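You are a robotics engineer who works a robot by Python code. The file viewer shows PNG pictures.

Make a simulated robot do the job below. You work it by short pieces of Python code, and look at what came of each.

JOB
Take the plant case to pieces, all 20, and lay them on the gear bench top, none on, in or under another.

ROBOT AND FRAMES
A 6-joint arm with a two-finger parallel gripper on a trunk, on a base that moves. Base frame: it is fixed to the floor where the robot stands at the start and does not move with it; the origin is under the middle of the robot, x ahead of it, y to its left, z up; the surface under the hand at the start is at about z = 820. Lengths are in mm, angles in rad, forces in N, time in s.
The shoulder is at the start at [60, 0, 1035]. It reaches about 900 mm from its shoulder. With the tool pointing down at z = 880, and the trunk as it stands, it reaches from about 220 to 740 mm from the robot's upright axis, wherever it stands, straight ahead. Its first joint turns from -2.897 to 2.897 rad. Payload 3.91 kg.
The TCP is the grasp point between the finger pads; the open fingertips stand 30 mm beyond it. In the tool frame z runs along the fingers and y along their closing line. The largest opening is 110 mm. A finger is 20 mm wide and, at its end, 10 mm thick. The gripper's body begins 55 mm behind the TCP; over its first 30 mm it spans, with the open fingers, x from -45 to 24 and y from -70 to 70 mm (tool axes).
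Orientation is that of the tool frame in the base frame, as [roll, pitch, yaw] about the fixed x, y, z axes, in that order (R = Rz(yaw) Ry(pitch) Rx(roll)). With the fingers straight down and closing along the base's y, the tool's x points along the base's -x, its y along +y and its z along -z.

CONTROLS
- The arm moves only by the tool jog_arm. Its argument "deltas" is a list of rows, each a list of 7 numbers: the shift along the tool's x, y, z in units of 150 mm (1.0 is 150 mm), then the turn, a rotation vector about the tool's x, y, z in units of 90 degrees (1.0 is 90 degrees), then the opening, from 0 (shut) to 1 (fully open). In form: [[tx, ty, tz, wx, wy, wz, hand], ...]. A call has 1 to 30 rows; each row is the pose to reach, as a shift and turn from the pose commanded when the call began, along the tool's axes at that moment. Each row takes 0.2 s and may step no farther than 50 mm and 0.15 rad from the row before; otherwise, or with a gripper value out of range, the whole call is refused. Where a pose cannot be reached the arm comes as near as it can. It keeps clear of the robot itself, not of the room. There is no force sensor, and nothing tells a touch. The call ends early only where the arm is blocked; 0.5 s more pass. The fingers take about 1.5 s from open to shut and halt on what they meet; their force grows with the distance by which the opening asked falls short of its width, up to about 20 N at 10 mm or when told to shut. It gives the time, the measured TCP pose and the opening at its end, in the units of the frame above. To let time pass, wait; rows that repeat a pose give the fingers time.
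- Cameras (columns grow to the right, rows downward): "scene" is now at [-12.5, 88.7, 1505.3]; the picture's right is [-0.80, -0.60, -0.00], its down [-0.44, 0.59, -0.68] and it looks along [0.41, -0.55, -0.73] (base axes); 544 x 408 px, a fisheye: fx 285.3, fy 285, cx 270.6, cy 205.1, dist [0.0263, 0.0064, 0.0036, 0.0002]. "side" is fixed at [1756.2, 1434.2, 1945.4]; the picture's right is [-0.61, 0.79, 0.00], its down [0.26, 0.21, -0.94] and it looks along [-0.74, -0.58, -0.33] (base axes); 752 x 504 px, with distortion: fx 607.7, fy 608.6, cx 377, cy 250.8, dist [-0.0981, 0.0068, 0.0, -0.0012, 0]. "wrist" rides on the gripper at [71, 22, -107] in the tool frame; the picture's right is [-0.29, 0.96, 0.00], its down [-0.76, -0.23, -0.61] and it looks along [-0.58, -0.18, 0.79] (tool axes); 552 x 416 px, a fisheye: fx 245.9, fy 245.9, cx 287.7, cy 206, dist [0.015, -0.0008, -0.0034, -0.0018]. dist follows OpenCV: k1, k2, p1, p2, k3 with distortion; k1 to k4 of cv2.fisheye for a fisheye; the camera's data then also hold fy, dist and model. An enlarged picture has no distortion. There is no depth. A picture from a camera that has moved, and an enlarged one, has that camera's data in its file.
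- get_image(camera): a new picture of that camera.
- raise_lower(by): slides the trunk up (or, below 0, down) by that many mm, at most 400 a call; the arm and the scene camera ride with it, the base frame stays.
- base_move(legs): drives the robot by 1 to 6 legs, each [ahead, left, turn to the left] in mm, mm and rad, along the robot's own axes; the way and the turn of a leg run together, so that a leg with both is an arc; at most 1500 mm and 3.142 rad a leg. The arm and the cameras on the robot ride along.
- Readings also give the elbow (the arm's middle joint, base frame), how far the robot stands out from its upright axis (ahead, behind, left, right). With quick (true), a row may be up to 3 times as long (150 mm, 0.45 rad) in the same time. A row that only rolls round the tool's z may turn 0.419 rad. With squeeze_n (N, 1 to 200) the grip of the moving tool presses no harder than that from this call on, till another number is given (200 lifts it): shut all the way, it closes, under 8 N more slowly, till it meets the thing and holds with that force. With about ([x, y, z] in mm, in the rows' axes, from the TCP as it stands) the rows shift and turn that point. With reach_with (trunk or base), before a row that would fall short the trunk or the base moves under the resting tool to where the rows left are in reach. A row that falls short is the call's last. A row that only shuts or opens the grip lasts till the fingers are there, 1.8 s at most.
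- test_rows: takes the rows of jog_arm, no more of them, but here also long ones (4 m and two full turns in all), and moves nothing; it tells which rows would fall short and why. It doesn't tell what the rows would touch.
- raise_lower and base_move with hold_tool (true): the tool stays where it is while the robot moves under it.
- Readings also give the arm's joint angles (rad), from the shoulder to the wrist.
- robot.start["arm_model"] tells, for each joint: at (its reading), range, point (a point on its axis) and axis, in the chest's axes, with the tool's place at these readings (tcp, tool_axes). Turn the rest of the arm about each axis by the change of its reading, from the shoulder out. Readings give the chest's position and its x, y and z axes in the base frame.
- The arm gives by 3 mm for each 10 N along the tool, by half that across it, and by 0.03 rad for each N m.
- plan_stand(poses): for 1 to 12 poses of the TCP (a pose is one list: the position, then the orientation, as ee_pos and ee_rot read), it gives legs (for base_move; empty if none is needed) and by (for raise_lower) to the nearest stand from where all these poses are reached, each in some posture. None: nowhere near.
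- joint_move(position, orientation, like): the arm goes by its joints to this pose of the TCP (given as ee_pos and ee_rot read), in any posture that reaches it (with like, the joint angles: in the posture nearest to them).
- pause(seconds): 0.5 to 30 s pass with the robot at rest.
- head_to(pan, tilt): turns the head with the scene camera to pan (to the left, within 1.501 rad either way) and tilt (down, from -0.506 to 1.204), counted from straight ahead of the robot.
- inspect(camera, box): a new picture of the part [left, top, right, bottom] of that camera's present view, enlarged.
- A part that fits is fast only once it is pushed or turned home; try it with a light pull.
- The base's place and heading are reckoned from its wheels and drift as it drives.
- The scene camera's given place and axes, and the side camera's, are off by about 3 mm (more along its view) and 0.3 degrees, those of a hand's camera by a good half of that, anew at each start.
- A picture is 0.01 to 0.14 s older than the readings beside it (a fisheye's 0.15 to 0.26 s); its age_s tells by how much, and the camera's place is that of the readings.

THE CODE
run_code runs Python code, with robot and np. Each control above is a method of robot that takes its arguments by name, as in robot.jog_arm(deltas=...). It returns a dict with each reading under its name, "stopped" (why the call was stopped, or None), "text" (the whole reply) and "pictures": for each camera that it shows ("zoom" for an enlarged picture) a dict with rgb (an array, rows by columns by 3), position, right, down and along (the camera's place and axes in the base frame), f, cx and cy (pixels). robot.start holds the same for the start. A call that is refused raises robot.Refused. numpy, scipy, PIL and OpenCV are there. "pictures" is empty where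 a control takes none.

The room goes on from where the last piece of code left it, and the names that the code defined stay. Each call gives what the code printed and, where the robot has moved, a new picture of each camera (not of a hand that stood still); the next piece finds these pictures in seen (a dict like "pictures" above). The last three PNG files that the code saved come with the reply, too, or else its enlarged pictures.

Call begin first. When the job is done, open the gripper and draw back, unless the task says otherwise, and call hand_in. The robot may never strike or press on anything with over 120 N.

Request:
begin()

```text
The code runs in /workdir/runs/start0.
time_s: 0.0
ee_pos: [227.4, -339.1, 1242.4]
ee_rot: [-3.141, -0.002, 3.141]
width: 110.0
joint angles: [1.112, 0.204, 0.0, 1.126, 0.0, 1.812, -1.112]
elbow: [82.1, -39.0, 1396.9]
trunk travel left (down, up): [-475.0, 115.0]
robot x, y, heading: [-0.8, 1.0, 0.001]
stands out: [296.0, 296.0, 296.0, 409.0]
chest position: [0.5, 0.7, 1034.9]
chest axes: [[1.0, 0.0, 0.0], [0.0, 1.0, 0.0002], [0.0, -0.0002, 1.0]]
head pan, tilt: [-0.932, 0.822]
at 0 s; pictures: scene, wrist, side
```

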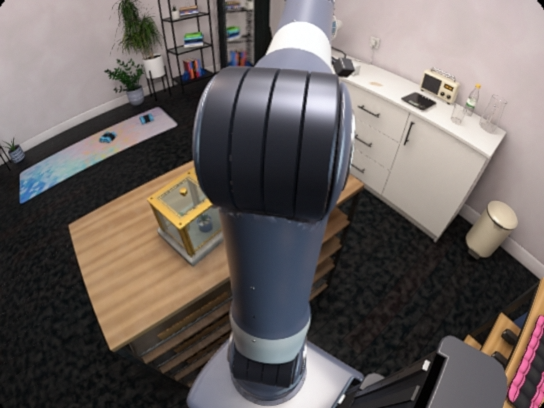

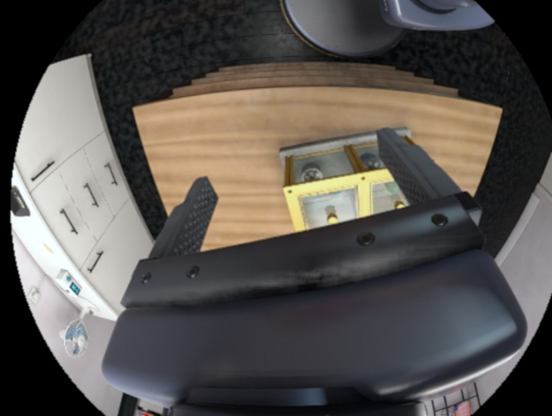

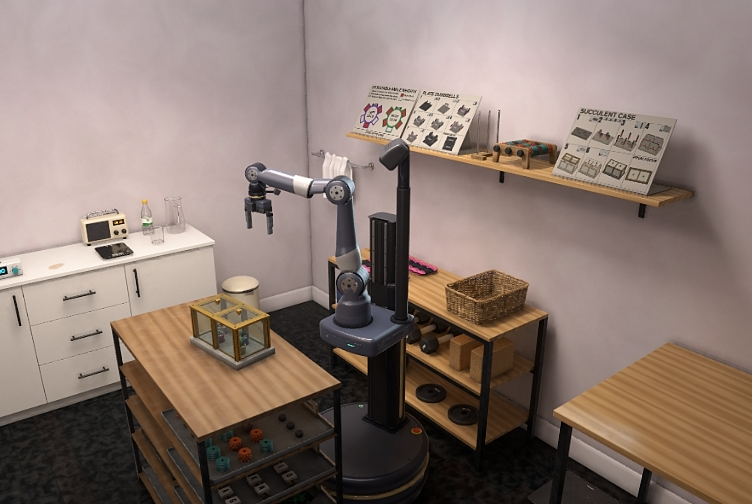

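```python
print(robot.start.keys())
print(robot.start['arm_model'])
print(robot.start['text'])
r=robot.inspect(camera='side',box=[545,95,685,205])
r=robot.inspect(camera='side',box=[175,280,290,375])
r=robot.inspect(camera='wrist',box=[260,110,430,240])
```

```text
dict_keys(['stopped', 'text', 'time_s', 'ee_pos', 'ee_rot', 'width', 'joint angles', 'elbow', 'trunk travel left (down, up)', 'robot x, y, heading', 'stands out', 'chest position', 'chest axes', 'head pan, tilt', 'pictures', 'arm_model'])
{'at': [1.11212, 0.20368, 0.0, 1.12661, -0.00017, 1.8113, -1.1123], 'range': [[-2.86234, 2.86234], [-1.46608, 2.05949], [0.0, 0.0], [0.03491, 2.6529], [-2.86234, 2.86234], [-2.00713, 2.00713], [-3.00197, 3.00197]], 'point': [[60.0, 0.2, -165.5], [60.0, 0.2, 0.2], [69.8, -19.6, 107.1], [79.6, -39.4, 362.7], [129.0, -139.5, 359.2], [227.2, -338.4, 413.7], [227.2, -338.5, 343.7]], 'axis': [[0.0, -0.0002, -1.0], [0.8967, 0.4427, -0.0001], [0.0, 0.0, 0.0], [0.8967, 0.4427, -0.0001], [0.43, -0.8708, 0.2384], [0.8967, 0.4427, -0.0002], [-0.0001, -0.0002, -1.0]], 'slides': [False, False, False, False, False, False, False], 'tcp': [227.2, -338.5, 208.7], 'tool_axes': [[-1.0, 0.0, 0.0001], [0.0, 1.0, -0.0002], [-0.0001, -0.0002, -1.0]]}
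time_s: 0.0
ee_pos: [227.4, -339.1, 1242.4]
ee_rot: [-3.141, -0.002, 3.141]
width: 110.0
joint angles: [1.112, 0.204, 0.0, 1.126, 0.0, 1.812, -1.112]
elbow: [82.1, -39.0, 1396.9]
trunk travel left (down, up): [-475.0, 115.0]
robot x, y, heading: [-0.8, 1.0, 0.001]
stands out: [296.0, 296.0, 296.0, 409.0]
chest position: [0.5, 0.7, 1034.9]
chest axes: [[1.0, 0.0, 0.0], [0.0, 1.0, 0.0002], [0.0, -0.0002, 1.0]]
head pan, tilt: [-0.932, 0.822]
at 0 s; pictures: 002_zoom.png, 003_zoom.png, 004_zoom.png
```

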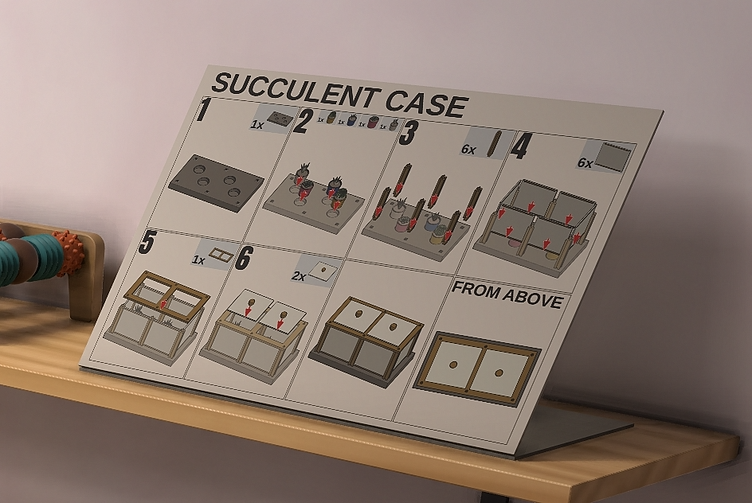

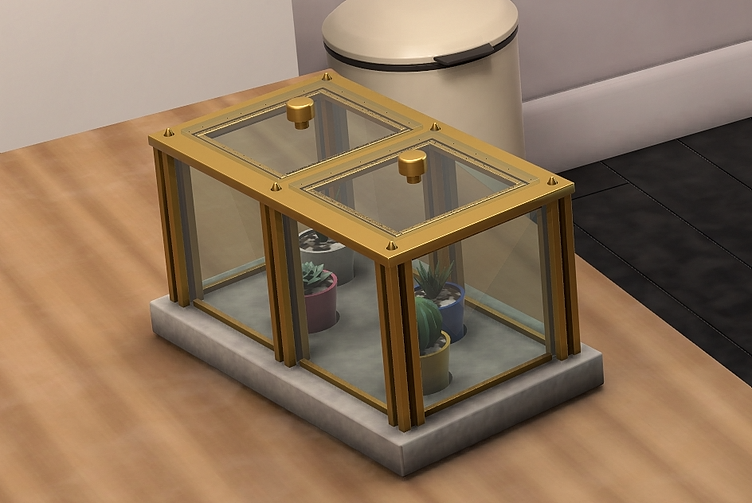

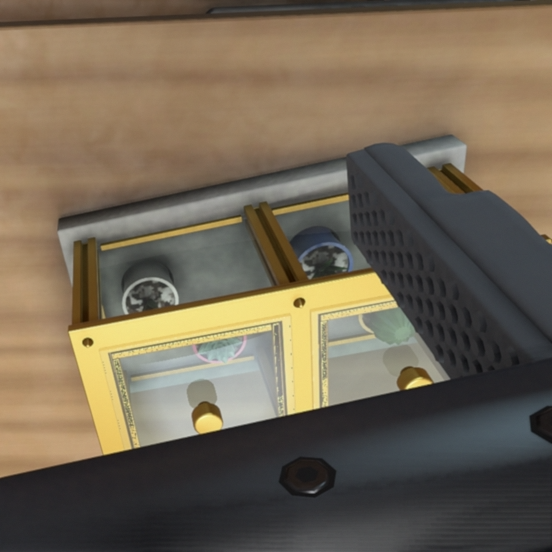

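```python
r=robot.inspect(camera='side',box=[565,110,620,150])
r=robot.inspect(camera='side',box=[610,115,670,160])
r=robot.inspect(camera='side',box=[555,140,660,195])
```

```text
at 0 s; pictures: 005_zoom.png, 006_zoom.png, 007_zoom.png
```

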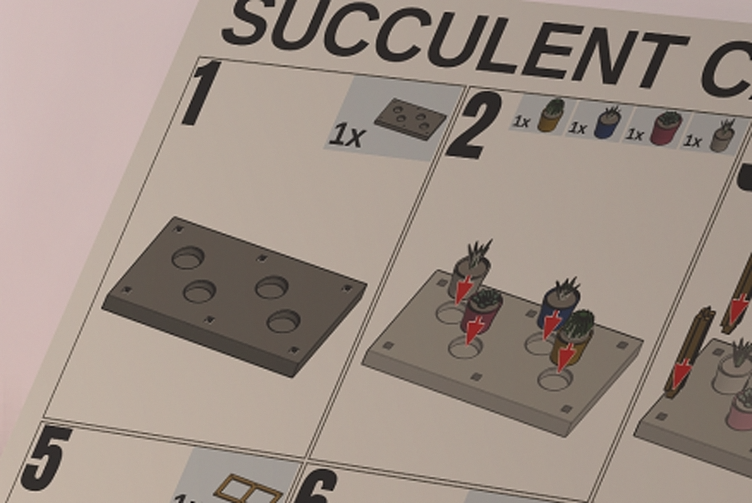

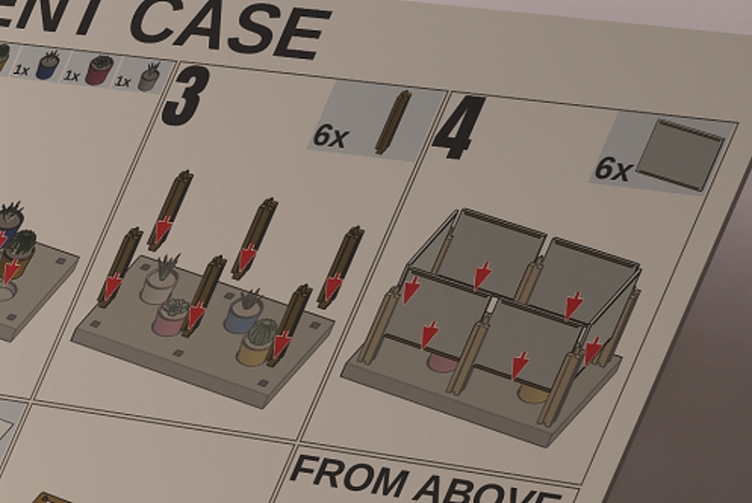

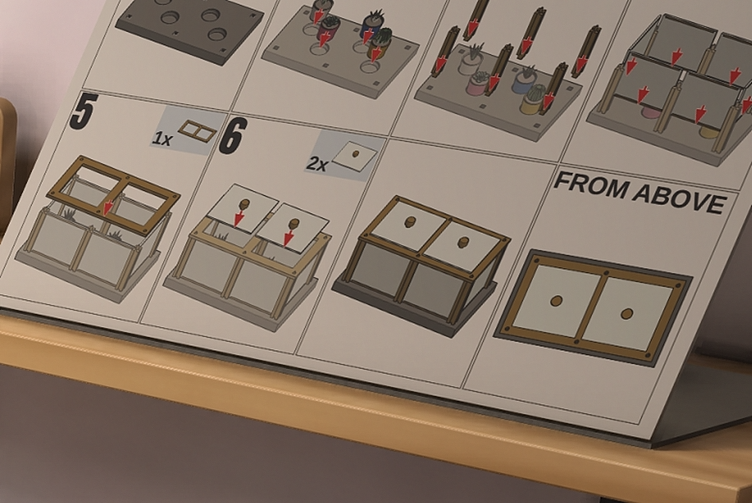

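```python
r=robot.inspect(camera='side',box=[90,280,400,504])
r=robot.inspect(camera='side',box=[320,230,600,480])
r=robot.inspect(camera='side',box=[340,70,560,180])
```

```text
at 0 s; pictures: 008_zoom.png, 009_zoom.png, 010_zoom.png
```

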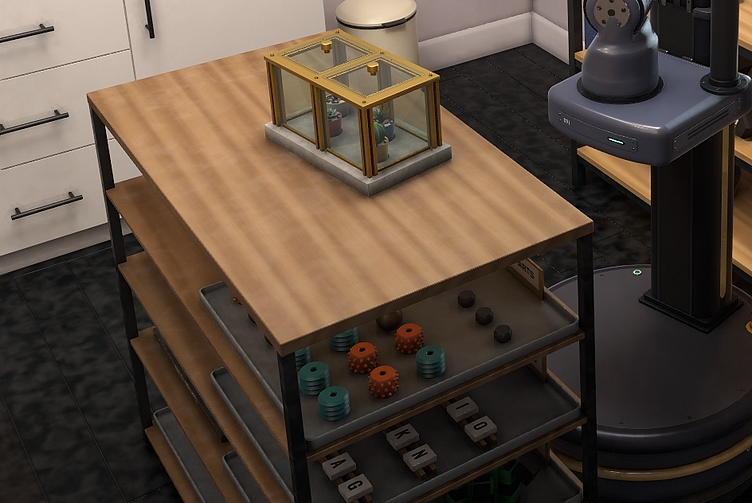

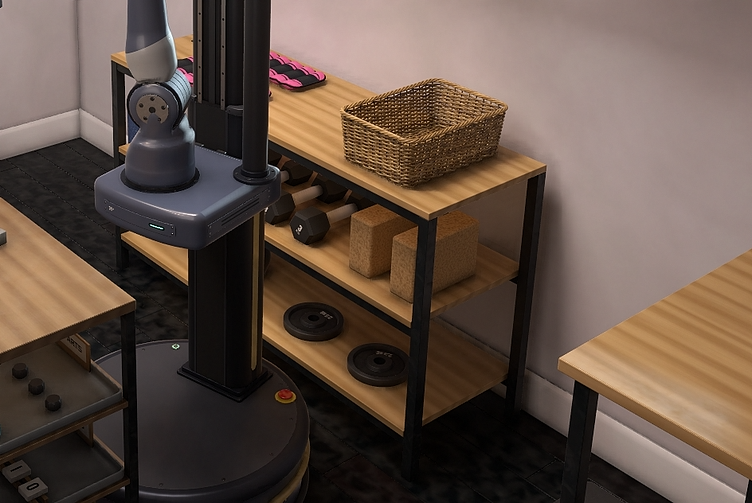

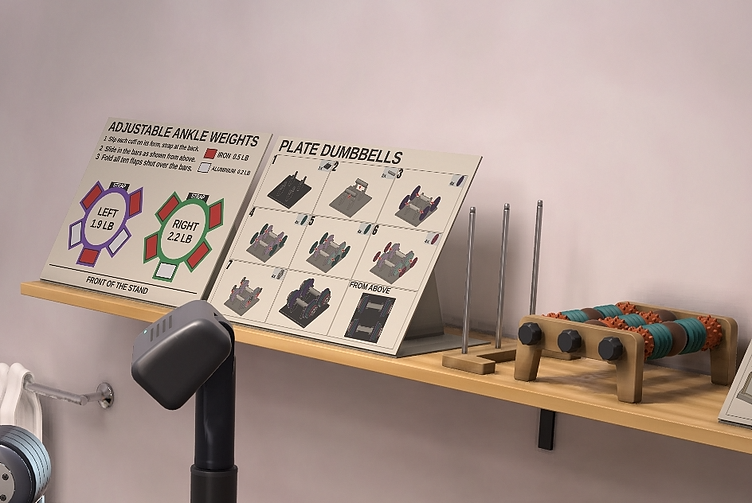

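```python
import cv2, time
from PIL import Image
from scipy.spatial.transform import Rotation as Rot
def save(img,name):
    Image.fromarray(np.asarray(img).astype(np.uint8)).save(name)
ims=[]
for pan,tilt in [(1.5,0.5),(0.4,0.5),(-0.2,0.8),(-1.5,0.7)]:
    r=robot.head_to(pan=pan,tilt=tilt)
    p=robot.get_image(camera='scene')['pictures']['scene']
    ims.append(p['rgb'])
print({k:v for k,v in p.items() if k!='rgb'})
save(np.vstack([np.hstack(ims[:2]),np.hstack(ims[2:])]),'look.png')
```

```text
{'position': array([ -54. ,   67.9, 1515.3]), 'right': array([-0.9975, -0.071 ,  0.    ]), 'down': array([-0.0458,  0.6437, -0.7639]), 'along': array([ 0.0542, -0.762 , -0.6453]), 'f': 285.3, 'cx': 270.6, 'cy': 205.1, 'fy': 285.0, 'dist': array([0.0263, 0.0064, 0.0036, 0.0002]), 'model': 'fisheye', 'age_s': 0.21}
at 8 s; pictures: scene, wrist, side, look.png
```

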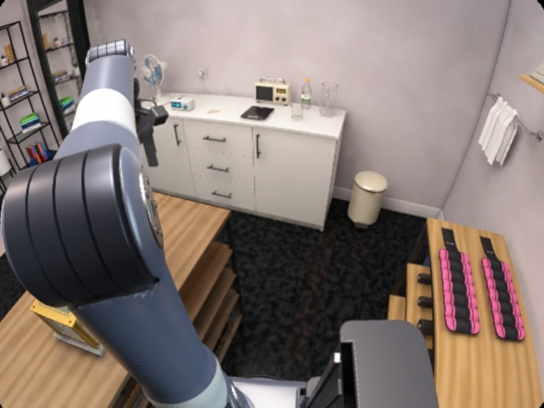

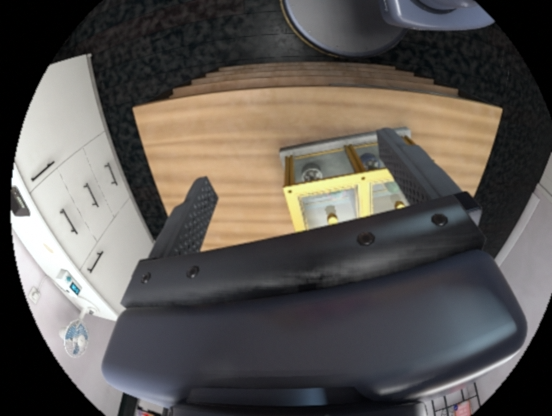

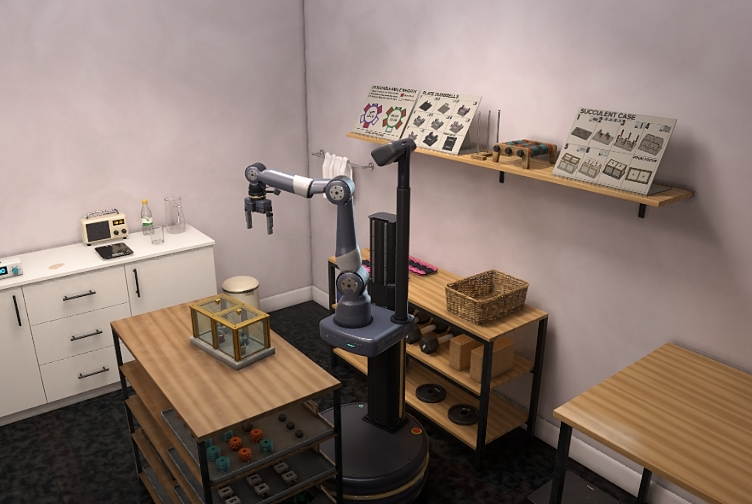

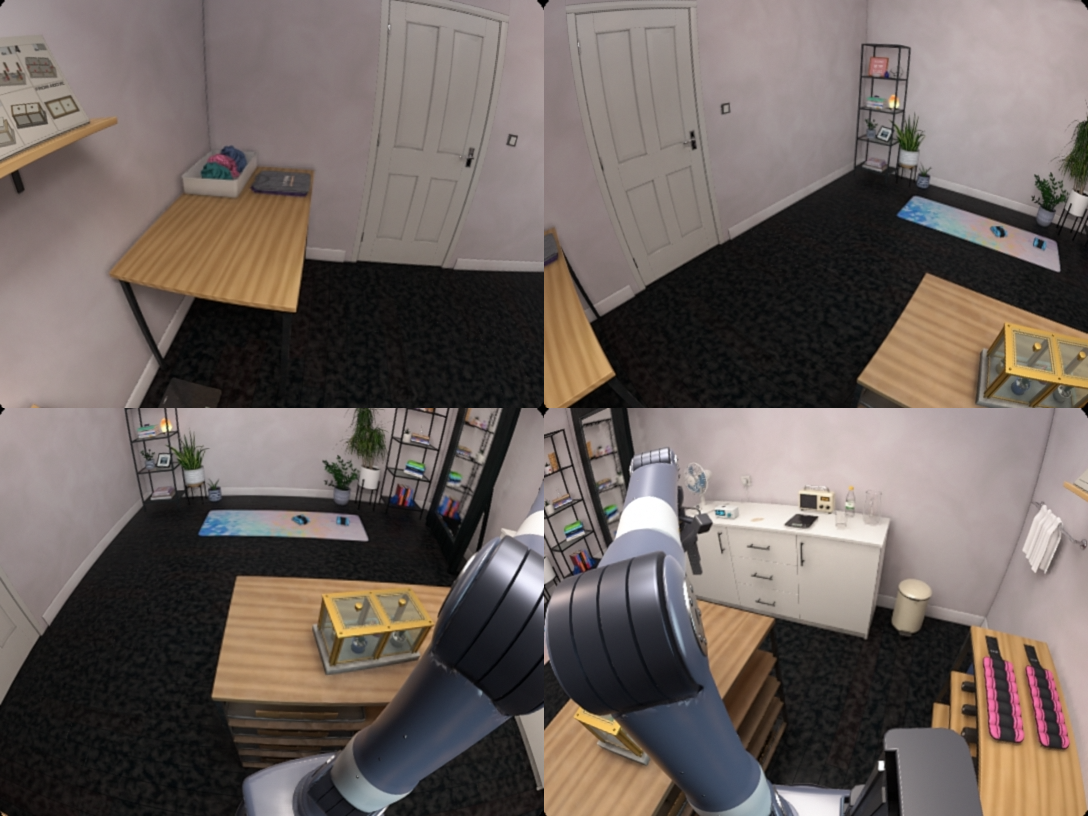

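```python
def ray(p,u,v):
    f=p['f']; fy=p.get('fy',f); cx=p['cx']; cy=p['cy']
    K=np.array([[f,0,cx],[0,fy,cy],[0,0,1.]])
    d=p.get('dist',None); m=p.get('model',None)
    if d is None or len(d)==0:
        x=np.array([(u-cx)/f,(v-cy)/fy,1.])
    elif m=='fisheye':
        a=np.array([(u-cx)/f,(v-cy)/fy]); td=np.linalg.norm(a); t=td
        for i in range(20):
            t=td/(1+d[0]*t**2+d[1]*t**4+d[2]*t**6+d[3]*t**8)
        x=np.r_[a/max(td,1e-9)*np.sin(t),np.cos(t)]
    else:
        a=cv2.undistortPoints(np.array([[[u,v]]],float),K,np.array(d,float))[0,0]; x=np.r_[a,1]
    w=x[0]*np.array(p['right'])+x[1]*np.array(p['down'])+x[2]*np.array(p['along'])
    return np.array(p['position'],float),w/np.linalg.norm(w)
def proj(p,P):
    P=np.atleast_2d(np.array(P,float))-np.array(p['position'])
    X=np.c_[P@np.array(p['right']),P@np.array(p['down']),P@np.array(p['along'])]
    f=p['f']; fy=p.get('fy',f); cx=p['cx']; cy=p['cy']
    d=p.get('dist',None); m=p.get('model',None)
    if d is None or len(d)==0:
        a=X[:,:2]/X[:,2:]
    elif m=='fisheye':
        r=np.linalg.norm(X[:,:2],axis=1); t=np.arctan2(r,X[:,2])
        td=t*(1+d[0]*t**2+d[1]*t**4+d[2]*t**6+d[3]*t**8)
        a=X[:,:2]/np.maximum(r,1e-9)[:,None]*td[:,None]
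    else:
        a=X[:,:2]/X[:,2:]; r2=(a**2).sum(1); k=1+d[0]*r2+d[1]*r2**2+d[4]*r2**3
        a=np.c_[a[:,0]*k+2*d[2]*a[:,0]*a[:,1]+d[3]*(r2+2*a[:,0]**2), a[:,1]*k+d[2]*(r2+2*a[:,1]**2)+2*d[3]*a[:,0]*a[:,1]]
    return np.c_[a[:,0]*f+cx,a[:,1]*fy+cy]
def onz(p,u,v,z):
    o,w=ray(p,u,v); return o+w*(z-o[2])/w[2]
def tri(obs):
    A=np.zeros((3,3)); b=np.zeros(3); rs=[]
    for p,u,v in obs:
        o,w=ray(p,u,v); M=np.eye(3)-np.outer(w,w); A+=M; b+=M@o; rs.append((o,M))
    X=np.linalg.solve(A,b)
    return X,[round(float(np.linalg.norm(M@(X-o))),1) for o,M in rs]
np.set_printoptions(precision=1,suppress=True)
def zoom(cam,box):
    return robot.inspect(camera=cam,box=[int(b) for b in box])['pictures']['zoom']
robot.head_to(pan=-0.2,tilt=0.8)
zs=zoom('side',[175,280,290,375])
zh=zoom('scene',[300,165,450,280])
S=seen['side']
for uv in [(111,322),(197,437),(340,382),(213,296)]:
    print(onz(S,*uv,820))
W=seen['wrist']
for uv in [(133,106),(502,107)]:
    print(onz(W,*uv,820))
print({k:v for k,v in zh.items() if k!='rgb'},zh['rgb'].shape)
```

```text
[ 650.8 -849.9  820. ]
[900.9  84.7 820. ]
[398.5 216.5 820. ]
[ 205.6 -729.1  820. ]
[ 144.2 -702.8  820. ]
[385.6 227.5 820. ]
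{'position': array([  19. ,  136.4, 1507. ]), 'right': array([-0.2, -1. , -0. ]), 'down': array([-0.7,  0.1, -0.7]), 'along': array([ 0.7, -0.1, -0.7]), 'f': 862.4, 'cx': -89.6, 'cy': 209.0, 'age_s': 0.207} (544, 544, 3)
at 9 s; pictures: scene, wrist, side, 021_zoom.png, 022_zoom.png
```

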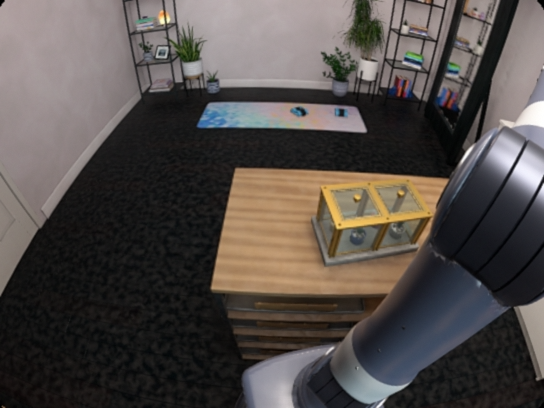

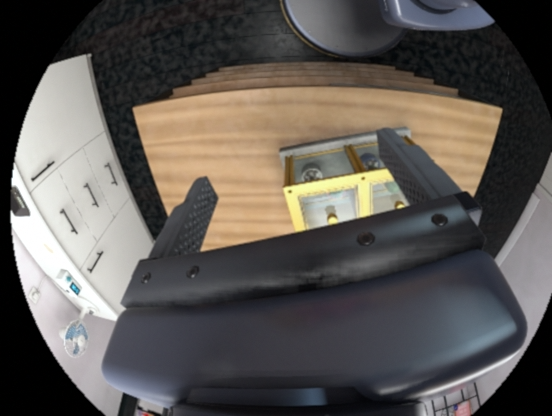

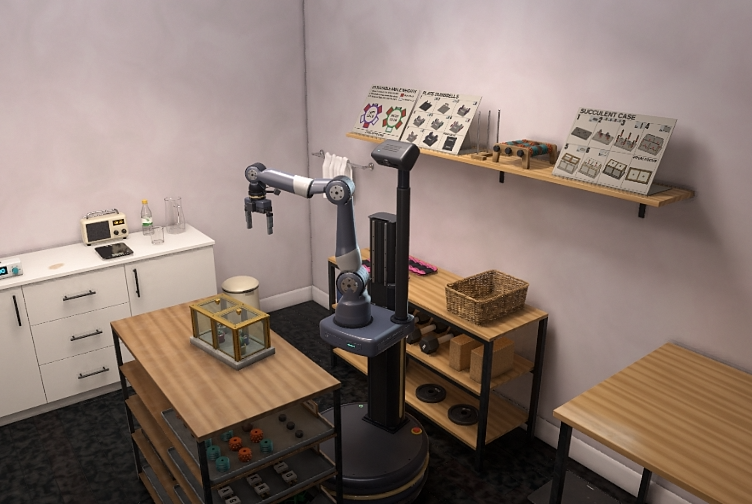

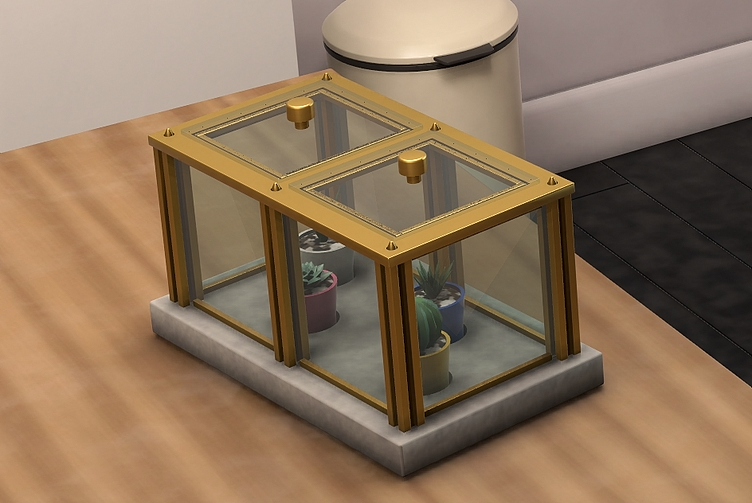

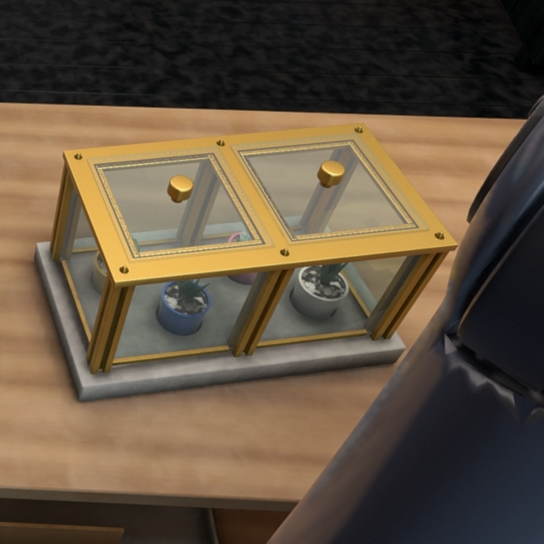

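```python
pairs={'pA':((392,243),(78,155)),'pB':((275,184),(220,142)),'pC':((168,129),(359,128)),'pD':((553,179),(123,268)),'pE':((434,124),(285,251)),'pF':((326,73),(439,235)),
'k1':((412,157),(180,183)),'k2':((299,103),(331,168)),'bA':((403,447),(36,243)),'bD':((603,353),(79,388)),'bD_low':((603,384),(80,401)),'fA':((390,255),(63,152)),'fD':((574,184),(112,281)),'fC':((148,137),(363,123)),'fF':((328,69),(458,244))}
for k,(a,b) in pairs.items():
    print(k,*tri([(zs,*a),(zh,*b)]))
H=seen['scene']
print(tri([(S,197,437),(H,235,168)]),tri([(S,340,382),(H,211,289),(W,502,107)]))
```

```text
pA [ 553.8 -129.2  985.6] [3.4, 3.4]
pB [ 545.5 -263.4  985.6] [4.3, 4.3]
pC [ 536.6 -397.8  986.5] [4.0, 4.0]
pD [ 419.5 -119.3  985.7] [2.9, 2.9]
pE [ 410.8 -254.9  985.8] [3.8, 3.8]
pF [ 401.7 -388.2  986.4] [4.6, 4.6]
k1 [ 483.2 -191.2 1005.1] [3.1, 3.1]
k2 [ 474.7 -325.4 1005.6] [3.6, 3.6]
bA [ 574.3 -110.6  847.4] [2.3, 2.3]
bD [401.5 -97.4 848.2] [4.0, 4.0]
bD_low [ 401.7 -101.1  822.9] [2.5, 2.5]
fA [ 563.5 -119.   983.2] [4.1, 4.1]
fD [ 411.1 -107.4  982.3] [2.8, 2.8]
fC [ 546.6 -409.5  981.3] [3.1, 3.1]
fF [ 391.4 -399.6  983.4] [4.1, 4.1]
(array([901.7,  93.7, 820.9]), [5.7, 5.7]) (array([392.3, 221.6, 821.5]), [8.2, 2.4, 8.6])
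at 9 s; pictures: none, as the robot has not moved
```

```python
AM=robot.start['arm_model']
ST={'r':robot.pause(seconds=0.5)}
def upd(r):
    ST['r']=r
    if r.get('stopped'): print('STOPPED:',r['stopped'])
    return r
def pose():
    r=ST['r']; return np.array(r['ee_pos'],float),Rot.from_euler('xyz',r['ee_rot']).as_matrix()
def eul(R): return [float(a) for a in Rot.from_matrix(R).as_euler('xyz')]
def Rz(a): return Rot.from_euler('z',a).as_matrix()
def Rx(a): return Rot.from_euler('x',a).as_matrix()
def Ry(a): return Rot.from_euler('y',a).as_matrix()
R0=np.diag([-1.,1,-1])
def down(yaw): return Rz(yaw)@R0
def fk(q,full=False):
    # chest frame
    Rr=np.eye(3); t=np.zeros(3); pts=[]
    for i in range(7):
        p=np.array(AM['point'][i]); a=np.array(AM['axis'][i])
        pts.append(Rr@p+t)
        if np.linalg.norm(a)<0.5: continue
        Ri=Rot.from_rotvec(a/np.linalg.norm(a)*(q[i]-AM['at'][i])).as_matrix()
        t=t+Rr@(p-Ri@p); Rr=Rr@Ri
    P=Rr@np.array(AM['tcp'])+t; Rt=Rr@np.array(AM['tool_axes']).T
    return (P,Rt,pts) if full else (P,Rt)
print(fk(AM['at']))
z=zoom('side',[225,150,305,245])
for uv in [(328,259),(490,340),(548,314)]:
    print(onz(S,*uv,800))
print(tri([(S,490,341),(S,490,341)]) if False else '')
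z=zoom('side',[300,250,460,504])
```

```text
(array([ 227.2, -338.5,  208.7]), array([[-1.,  0., -0.],
       [ 0.,  1., -0.],
       [ 0., -0., -1.]]))
[-525.7 -677.9  800. ]
[-229.2  464.2  800. ]
[-600.7  553.9  800. ]
at 10 s; pictures: scene, wrist, side, 025_zoom.png, 026_zoom.png
```

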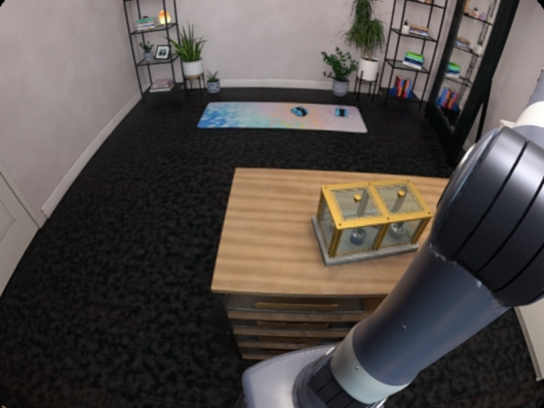

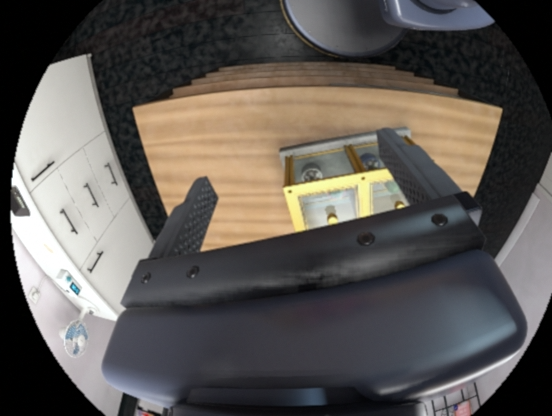

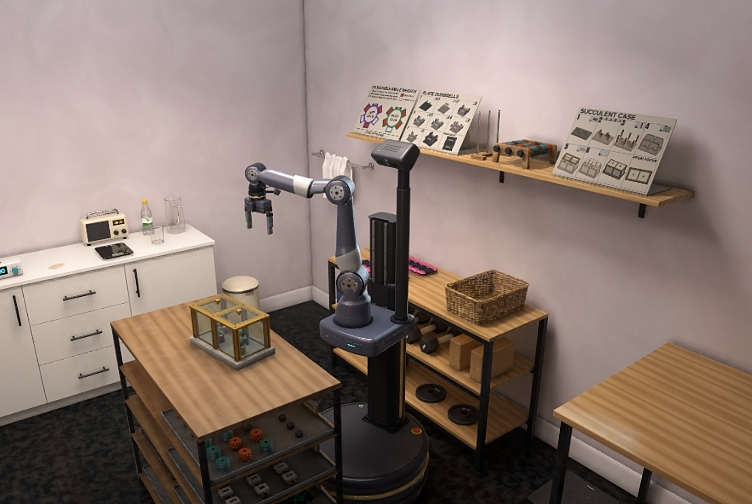

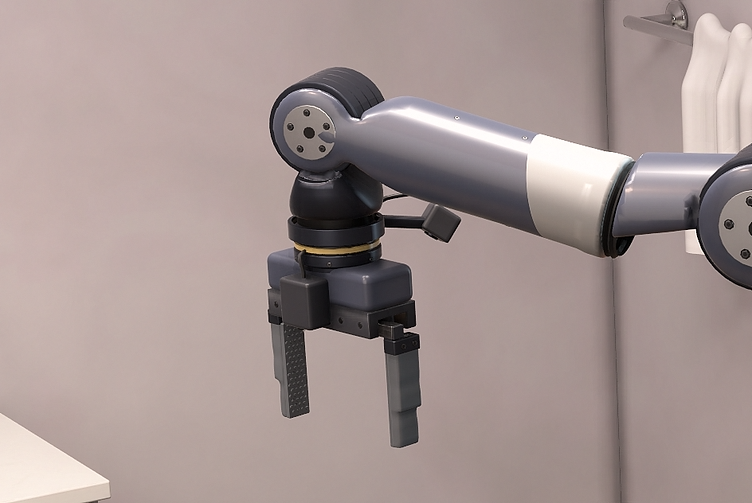

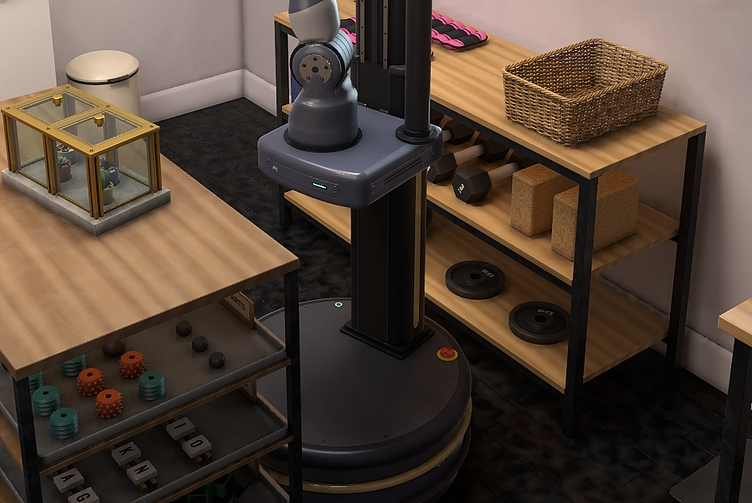

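```python
G={'w':110.0}
def rows_for(wps,step=30,astep=0.10,ease=True):
    # wps: list of (P,R,w) ; rows relative to present measured pose
    P0,Rm=pose(); rows=[]; Pa,Ra,wa=P0,Rm,G['w']
    for (Pb,Rb,wb) in wps:
        Pb=np.array(Pb,float); Rb=Ra if Rb is None else Rb; wb=wa if wb is None else wb
        rv=Rot.from_matrix(Ra.T@Rb).as_rotvec()
        n=int(max(1,np.ceil(np.linalg.norm(Pb-Pa)/step),np.ceil(np.linalg.norm(rv)/astep)))
        ss=list(np.arange(1,n+1)/n)
        if ease and n>=3:
            ss=[0.35/n]+ss[:-1]+[1-0.35/n,1.0]
        for s in ss:
            rows.append((Pa+(Pb-Pa)*s,Ra@Rot.from_rotvec(rv*s).as_matrix(),wa+(wb-wa)*s))
        Pa,Ra,wa=Pb,Rb,wb
    return rows
def todelta(rows,P0,Rm):
    return [[float(a) for a in np.r_[Rm.T@(P-P0)/150,Rot.from_matrix(Rm.T@R).as_rotvec()/(np.pi/2),min(1,max(0,w/110))]] for P,R,w in rows]
def run(rows,**kw):
    P0,Rm=pose()
    while rows:
        ch,rows=rows[:28],rows[28:]
        r=upd(robot.jog_arm(deltas=todelta(ch,P0,Rm),**kw))
        G['w']=ch[-1][2]
        P,R=pose(); e=np.linalg.norm(P-ch[-1][0]); ea=np.linalg.norm(Rot.from_matrix(R.T@ch[-1][1]).as_rotvec())
        if r.get('stopped') or e>8 or ea>0.05:
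            print(r['text']); raise RuntimeError('move fell short %.1f mm %.3f rad'%(e,ea))
        P0,Rm=ch[-1][0],ch[-1][1]
    return r
def mv(P,R=None,w=None,step=30,astep=0.10,fix=False,**kw):
    R=pose()[1] if R is None else R
    r=run(rows_for([(P,R,w)],step,astep),**kw)
    if fix:
        for i in range(2):
            Pm,Rm=pose()
            if np.linalg.norm(Pm-P)>0.6 or np.linalg.norm(Rot.from_matrix(Rm.T@R).as_rotvec())>0.004:
                r=run(rows_for([(P,R,w)],step,astep))
    return r
def rel(d,w=None,step=10,**kw):
    P,R=pose(); return mv(P+np.array(d,float),R,w,step,**kw)
def grip(w,n=2,**kw):
    r=upd(robot.jog_arm(deltas=[[0,0,0,0,0,0,w/110]]*n,**kw)); G['w']=w; return r['width']
def stat():
    r=ST['r']; print('t',r['time_s'],'pos',r['ee_pos'],'rot',r['ee_rot'],'w',r['width'],'q',r['joint angles'],'chest',r['chest position'])
def pic(cam): return robot.get_image(camera=cam)['pictures'][cam]
mv([500,-258,1130],down(0))
stat()
w1=pic('wrist')
print({k:v for k,v in w1.items() if k!='rgb'})
```

```text
t 13.6 pos [500.5, -258.6, 1131.5] rot [-3.141, -0.002, 3.141] w 110.0 q [0.531, 0.578, 0.0, 0.962, 0.0, 1.602, -0.531] chest [0.6, 0.7, 1035.2]
{'position': array([ 429.4, -236. , 1239.2]), 'right': array([0.3, 1. , 0. ]), 'down': array([ 0.8, -0.2,  0.6]), 'along': array([ 0.6, -0.2, -0.8]), 'f': 245.9, 'cx': 287.7, 'cy': 206.0, 'fy': 245.9, 'dist': array([ 0., -0., -0., -0.]), 'model': 'fisheye', 'age_s': 0.215}
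at 14 s; pictures: scene, wrist, side
```

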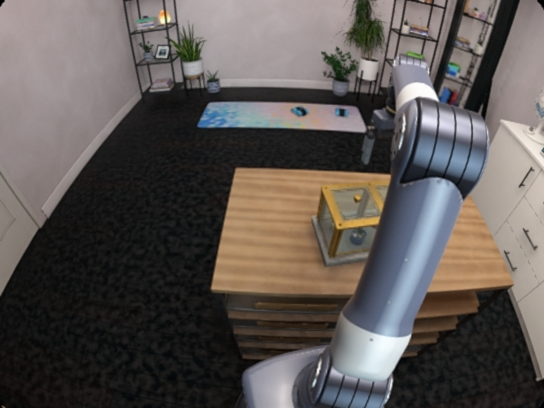

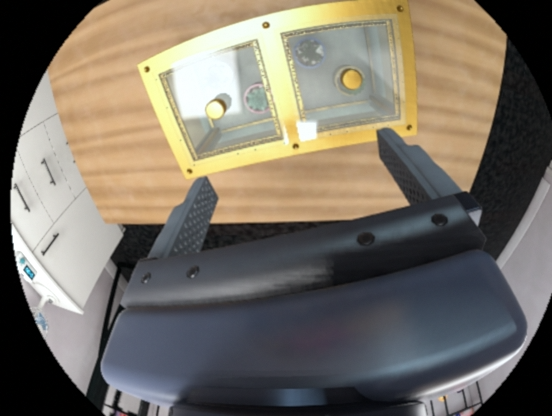

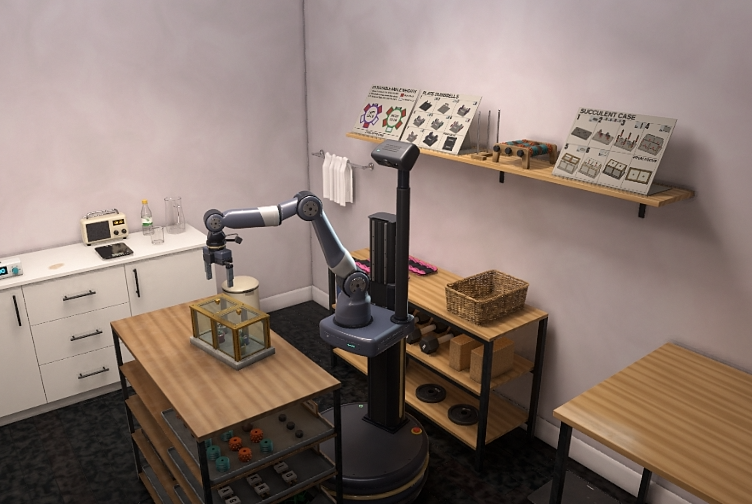

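```python
np.set_printoptions(precision=2,suppress=True)
def zoomat(cam,pts,margin=8,base=None):
    p=base if base is not None else pic(cam)
    uv=proj(p,pts); h,w=p['rgb'].shape[:2]
    lo=np.maximum(uv.min(0)-margin,0); hi=np.minimum(uv.max(0)+margin,[w,h])
    return zoom(cam,[lo[0],lo[1],hi[0],hi[1]])
def ortho(p,c,z,half=(200,200),s=2.5,ang=0,grid=20):
    # top view; picture up = +x (turned by ang), picture left = +y
    H=int(2*half[0]*s); Wd=int(2*half[1]*s)
    a=half[0]-np.arange(H)/s; b=half[1]-np.arange(Wd)/s
    A,B=np.meshgrid(a,b,indexing='ij')
    X=c[0]+A*np.cos(ang)-B*np.sin(ang); Y=c[1]+A*np.sin(ang)+B*np.cos(ang)
    uv=proj(p,np.c_[X.ravel(),Y.ravel(),np.full(X.size,z)]).astype(np.float32)
    im=cv2.remap(np.ascontiguousarray(p['rgb']),uv[:,0].reshape(H,Wd),uv[:,1].reshape(H,Wd),cv2.INTER_CUBIC)
    if grid:
        ov=im.copy()
        for g in np.arange(-1000,1001,grid):
            if abs(g)<=half[0]:
                r=int(round((half[0]-g)*s)); cv2.line(ov,(0,r),(Wd,r),(0,255,255),1); cv2.putText(im,str(g),(0,r-2),0,0.35,(255,0,0),1)
            if abs(g)<=half[1]:
                q=int(round((half[1]-g)*s)); cv2.line(ov,(q,0),(q,H),(0,255,255),1); cv2.putText(im,str(g),(q+1,10),0,0.35,(255,0,0),1)
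        im=cv2.addWeighted(im,0.75,ov,0.25,0)
    return im
PIN={'A':[553.8,-129.2],'B':[545.5,-263.4],'C':[536.6,-397.8],'D':[419.5,-119.3],'E':[410.8,-254.9],'F':[401.7,-388.2]}
pins=np.array([v+[983] for v in PIN.values()])
V=[]
for P,yaw in [([470,-240,1150],0.0),([470,-258,1150],np.pi/2),([500,-258,1150],-np.pi/2)]:
    mv(P,down(yaw),astep=0.14); robot.pause(seconds=0.5)
    b=pic('wrist'); z=zoomat('wrist',pins,14,b); V.append((b,z))
    stat()
```

```text
t 14.5 pos [469.4, -237.8, 1149.9] rot [-3.141, -0.002, 3.141] w 110.0 q [0.527, 0.468, 0.0, 1.065, 0.0, 1.607, -0.527] chest [0.6, 0.7, 1035.2]
t 18.1 pos [469.1, -259.0, 1149.5] rot [-3.14, 0.002, -1.572] w 110.0 q [0.565, 0.496, 0.0, 1.028, 0.003, 1.618, -2.138] chest [0.5, 0.6, 1035.2]
t 23.9 pos [501.4, -256.7, 1151.5] rot [3.14, 0.004, 1.574] w 110.0 q [0.527, 0.572, 0.0, 0.911, -0.002, 1.655, 1.04] chest [0.7, 0.7, 1035.2]
at 24 s; pictures: scene, wrist, side, 034_zoom.png, 038_zoom.png, 042_zoom.png
```

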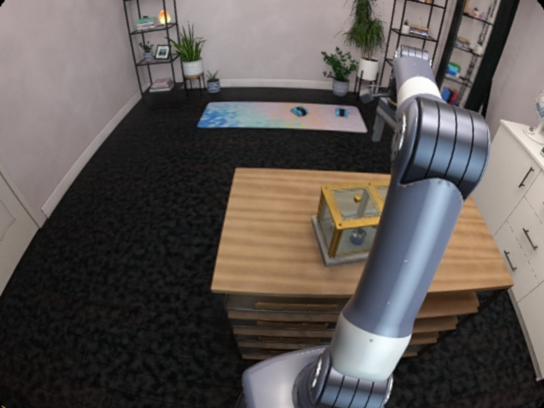

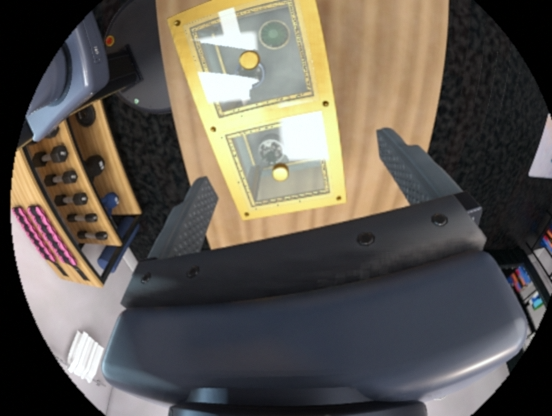

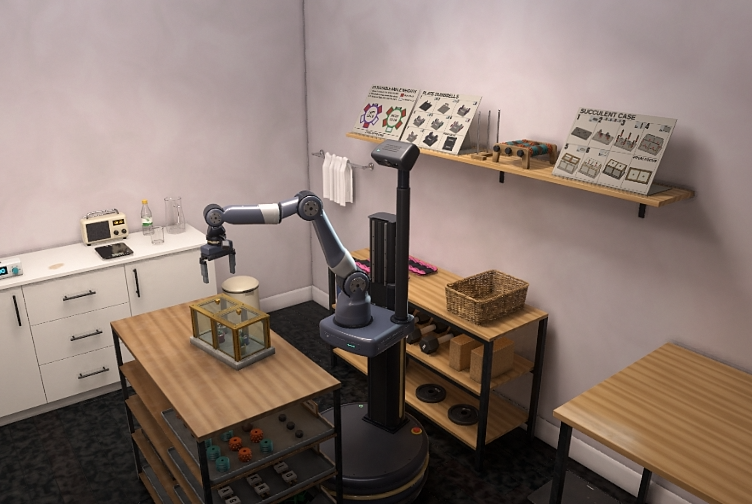

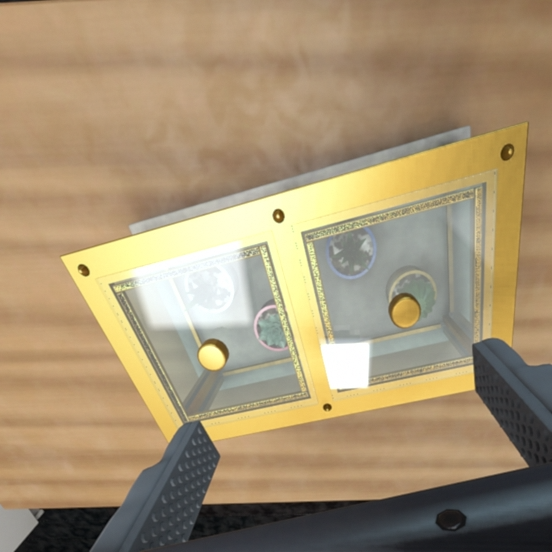

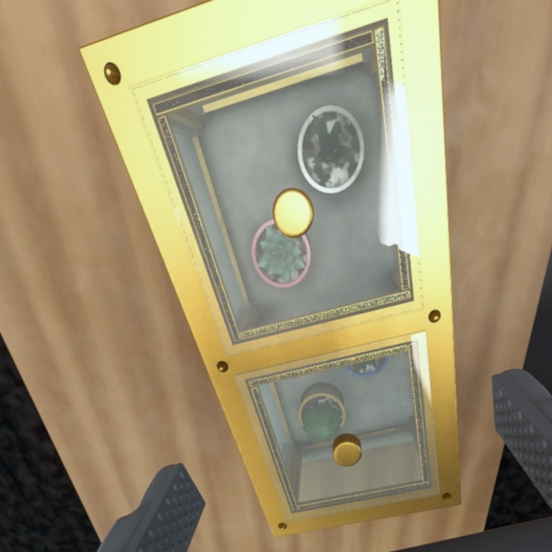

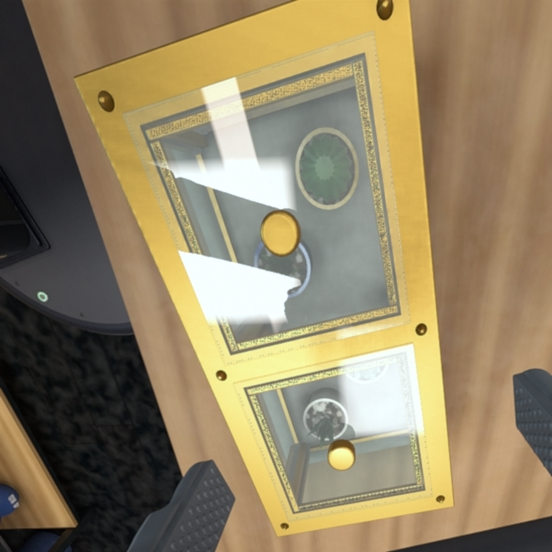

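```python
z0,z1,z2=[v[1] for v in V]
obs={'F':[(z0,83,271),(z1,None,None),(z2,284.5,526.5)],
'E':[(z0,278.5,216),(z1,434,316.5),(z2,221,375.5)],
'D':[(z0,507,152),(z1,447,496),(z2,105.5,101)],
'B':[(z0,327,407),(z1,222.5,366.5),(z2,421,329.5)],
'C':[(z1,112,73),(z2,440.5,499)],
'A':[(z1,282.5,526),(z2,384.5,7)],
'k1':[(z0,405.5,312.5),(z1,347,451.5),(z2,280.5,232)],
'k2':[(z0,211.5,356),(z1,293,212),(z2,341.5,456)],
'fF':[(z0,60.5,256),(z2,279,536)],'fD':[(z0,528,121.5),(z1,461,504),(z2,74,77)],'fC':[(z1,80,48),(z2,453.5,506)]}
X={}
for k,o in obs.items():
    X[k],e=tri([a for a in o if a[1] is not None]); print(k,X[k],e)
print(z0['right'],z0['position'])
save(np.hstack([ortho(z,[478,-258],981,(110,170),2.0).transpose(1,0,2) for z in (z0,z1,z2)]),'o.png')
```

```text
F [ 396.51 -389.09  977.52] [2.1, 2.1]
E [ 405.14 -251.69  976.97] [2.7, 1.6, 2.5]
D [ 414.46 -114.18  976.45] [2.8, 1.8, 2.3]
B [ 542.52 -261.44  976.72] [2.4, 1.5, 2.5]
C [ 532.79 -400.59  976.66] [1.5, 1.5]
A [ 551.68 -125.72  977.89] [1.7, 1.7]
k1 [ 479.03 -187.41  996.66] [2.7, 2.1, 2.4]
k2 [ 469.08 -326.1   995.16] [2.0, 1.8, 2.1]
fF [ 384.46 -402.16  971.16] [2.7, 2.7]
fD [ 404.52 -102.46  975.52] [2.8, 1.9, 2.6]
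fC [ 542.39 -412.01  975.51] [1.5, 1.5]
[0.29 0.96 0.  ] [ 399.1 -215.1 1258.7]
at 24 s; pictures: o.png
```

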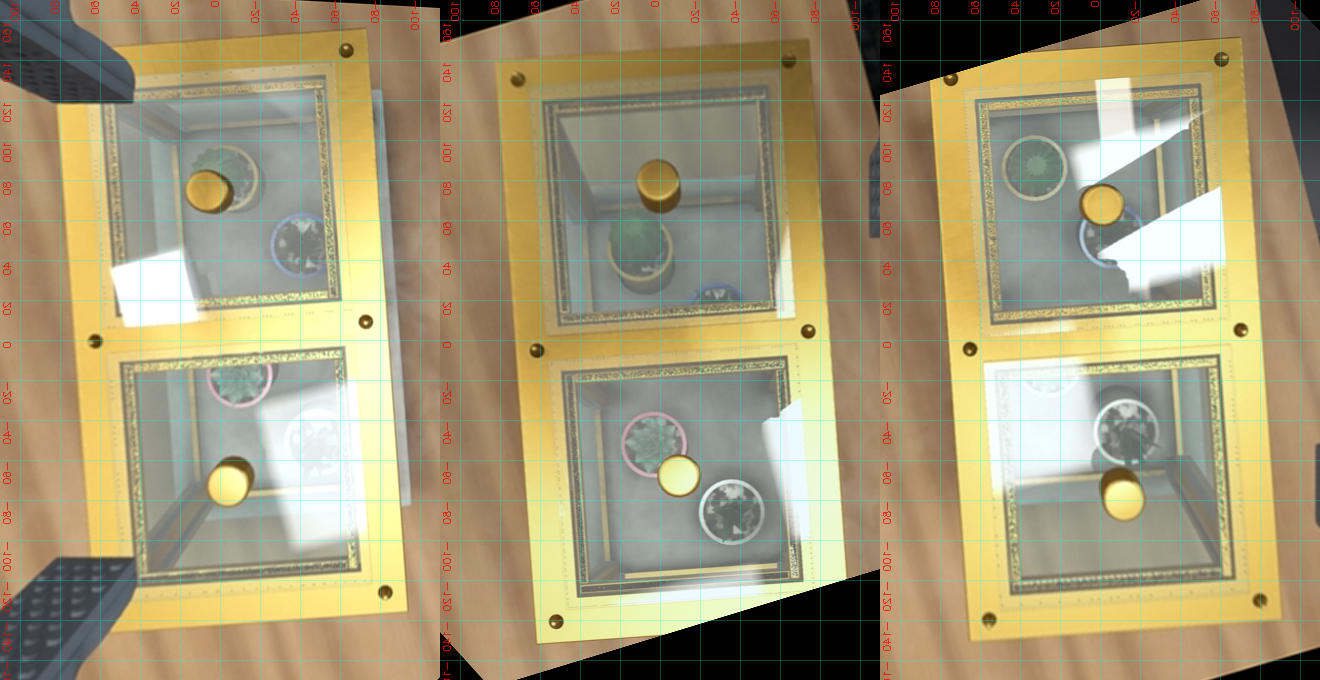

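```python
IDX=[0,1,3,4,5,6]
RNG=np.array(AM['range'])
def chest():
    r=ST['r']; return np.array(r['chest position'],float),np.array(r['chest axes'],float).T
def ik(P,R,q0,C=None):
    c,Cr=chest() if C is None else C
    Pt=Cr.T@(np.array(P,float)-c); Rt=Cr.T@R; q=np.array(q0,float)
    for it in range(60):
        p,r=fk(q); e=np.r_[(Pt-p)/300,Rot.from_matrix(Rt@r.T).as_rotvec()]
        if np.linalg.norm(e)<2e-4: return q,True
        J=np.zeros((6,6))
        for k,i in enumerate(IDX):
            qq=q.copy(); qq[i]+=1e-4; p2,r2=fk(qq); J[:,k]=np.r_[(p2-p)/300,Rot.from_matrix(r2@r.T).as_rotvec()]/1e-4
        dq=np.linalg.solve(J.T@J+1e-4*np.eye(6),J.T@e); dq*=min(1,0.3/np.abs(dq).max()); q[IDX]+=dq
    return q,False
def check(rows,q0=None,C=None,verbose=True):
    q=np.array(ST['r']['joint angles'] if q0 is None else q0,float); Q=[q]; ok=True
    for P,R,w in rows:
        q,o=ik(P,R,q,C); Q.append(q); ok&=o
    Q=np.array(Q); m=np.minimum(Q-RNG[:,0],RNG[:,1]-Q)[:,IDX].min(0); dq=np.abs(np.diff(Q,axis=0)).max()
    good=bool(ok and m.min()>0.03 and dq<0.45)
    if verbose or not good: print('ok' if good else 'BAD','margins',m,'min|j6|',round(np.abs(Q[:,5]).min(),2),'max dq',round(dq,2),'end',Q[-1])
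    return good,Q
def go(P,R=None,w=None,step=30,astep=0.10,fix=False,**kw):
    R=pose()[1] if R is None else R
    good,Q=check(rows_for([(P,R,w)],step,astep),verbose=False)
    if not good: raise RuntimeError('path bad')
    return mv(np.array(P,float),R,w,step,astep,fix,**kw)
c0=np.array([474,-257,977.])
for yaw,tx,ty,d in [(-1.2,0,-0.4,150),(-0.6,0.45,0,190),(0,0,-0.5,140),(0,-0.45,0,200),(0.7,0,0.2,200),(1.4,0,-0.4,150),(2.2,0.3,-0.2,170),(2.2,-0.2,0,200)]:
    R=down(yaw)@Rx(tx)@Ry(ty); P=c0-R[:,2]*d
    try: go(P,R,astep=0.14)
    except RuntimeError as e:
        print(e); 
        if 'short' in str(e): break
        continue
    robot.pause(seconds=0.5)
    b=pic('wrist'); z=zoomat('wrist',pins-[0,0,6],14,b); V.append((b,z)); stat()
save(np.vstack([np.hstack([cv2.resize(v[1]['rgb'],(400,400)) for v in (V+V)[i:i+4]]) for i in (3,7)]),'o.png')
```

```text
t 26.1 pos [452.3, -204.1, 1114.4] rot [3.135, 0.397, 1.936] w 110.0 q [0.346, 0.25, 0.0, 1.506, -0.323, 1.134, 0.958] chest [0.3, 1.0, 1035.2]
t 28.6 pos [520.9, -188.8, 1148.2] rot [-2.689, -0.002, 2.543] w 110.0 q [0.222, 0.618, 0.0, 0.913, -0.426, 1.772, 0.325] chest [0.8, 0.9, 1035.2]
t 31.6 pos [406.6, -255.5, 1099.6] rot [3.138, 0.503, -3.14] w 110.0 q [0.803, 0.194, 0.0, 1.646, 0.433, 0.984, -0.991] chest [0.1, 0.8, 1035.2]
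BAD margins [ 2.05  1.16  0.37  2.43 -0.13  2.01] min|j6| 0.98 max dq 0.26 end [ 0.81  0.9   0.    0.41  0.36  2.14 -0.66]
path bad
t 34.6 pos [506.2, -233.3, 1171.1] rot [-3.141, -0.202, -2.445] w 110.0 q [0.41, 0.606, 0.0, 0.812, -0.187, 1.812, -1.143] chest [0.6, 0.8, 1035.2]
t 37.8 pos [463.3, -313.3, 1117.5] rot [-3.14, 0.397, -1.736] w 110.0 q [0.787, 0.712, 0.0, 0.836, 0.332, 1.817, -2.149] chest [0.5, 0.4, 1035.2]
BAD margins [2.06 1.35 0.8  2.53 0.19 0.01] min|j6| 1.77 max dq 0.12 end [ 0.8   0.64  0.    0.89  0.33  1.77 -2.99]
path bad
t 40.5 pos [506.0, -234.3, 1173.8] rot [2.944, 0.004, -0.945] w 110.0 q [0.415, 0.618, 0.0, 0.789, -0.175, 1.834, -2.651] chest [0.7, 0.8, 1035.2]
at 41 s; pictures: scene, wrist, side, o.png
```

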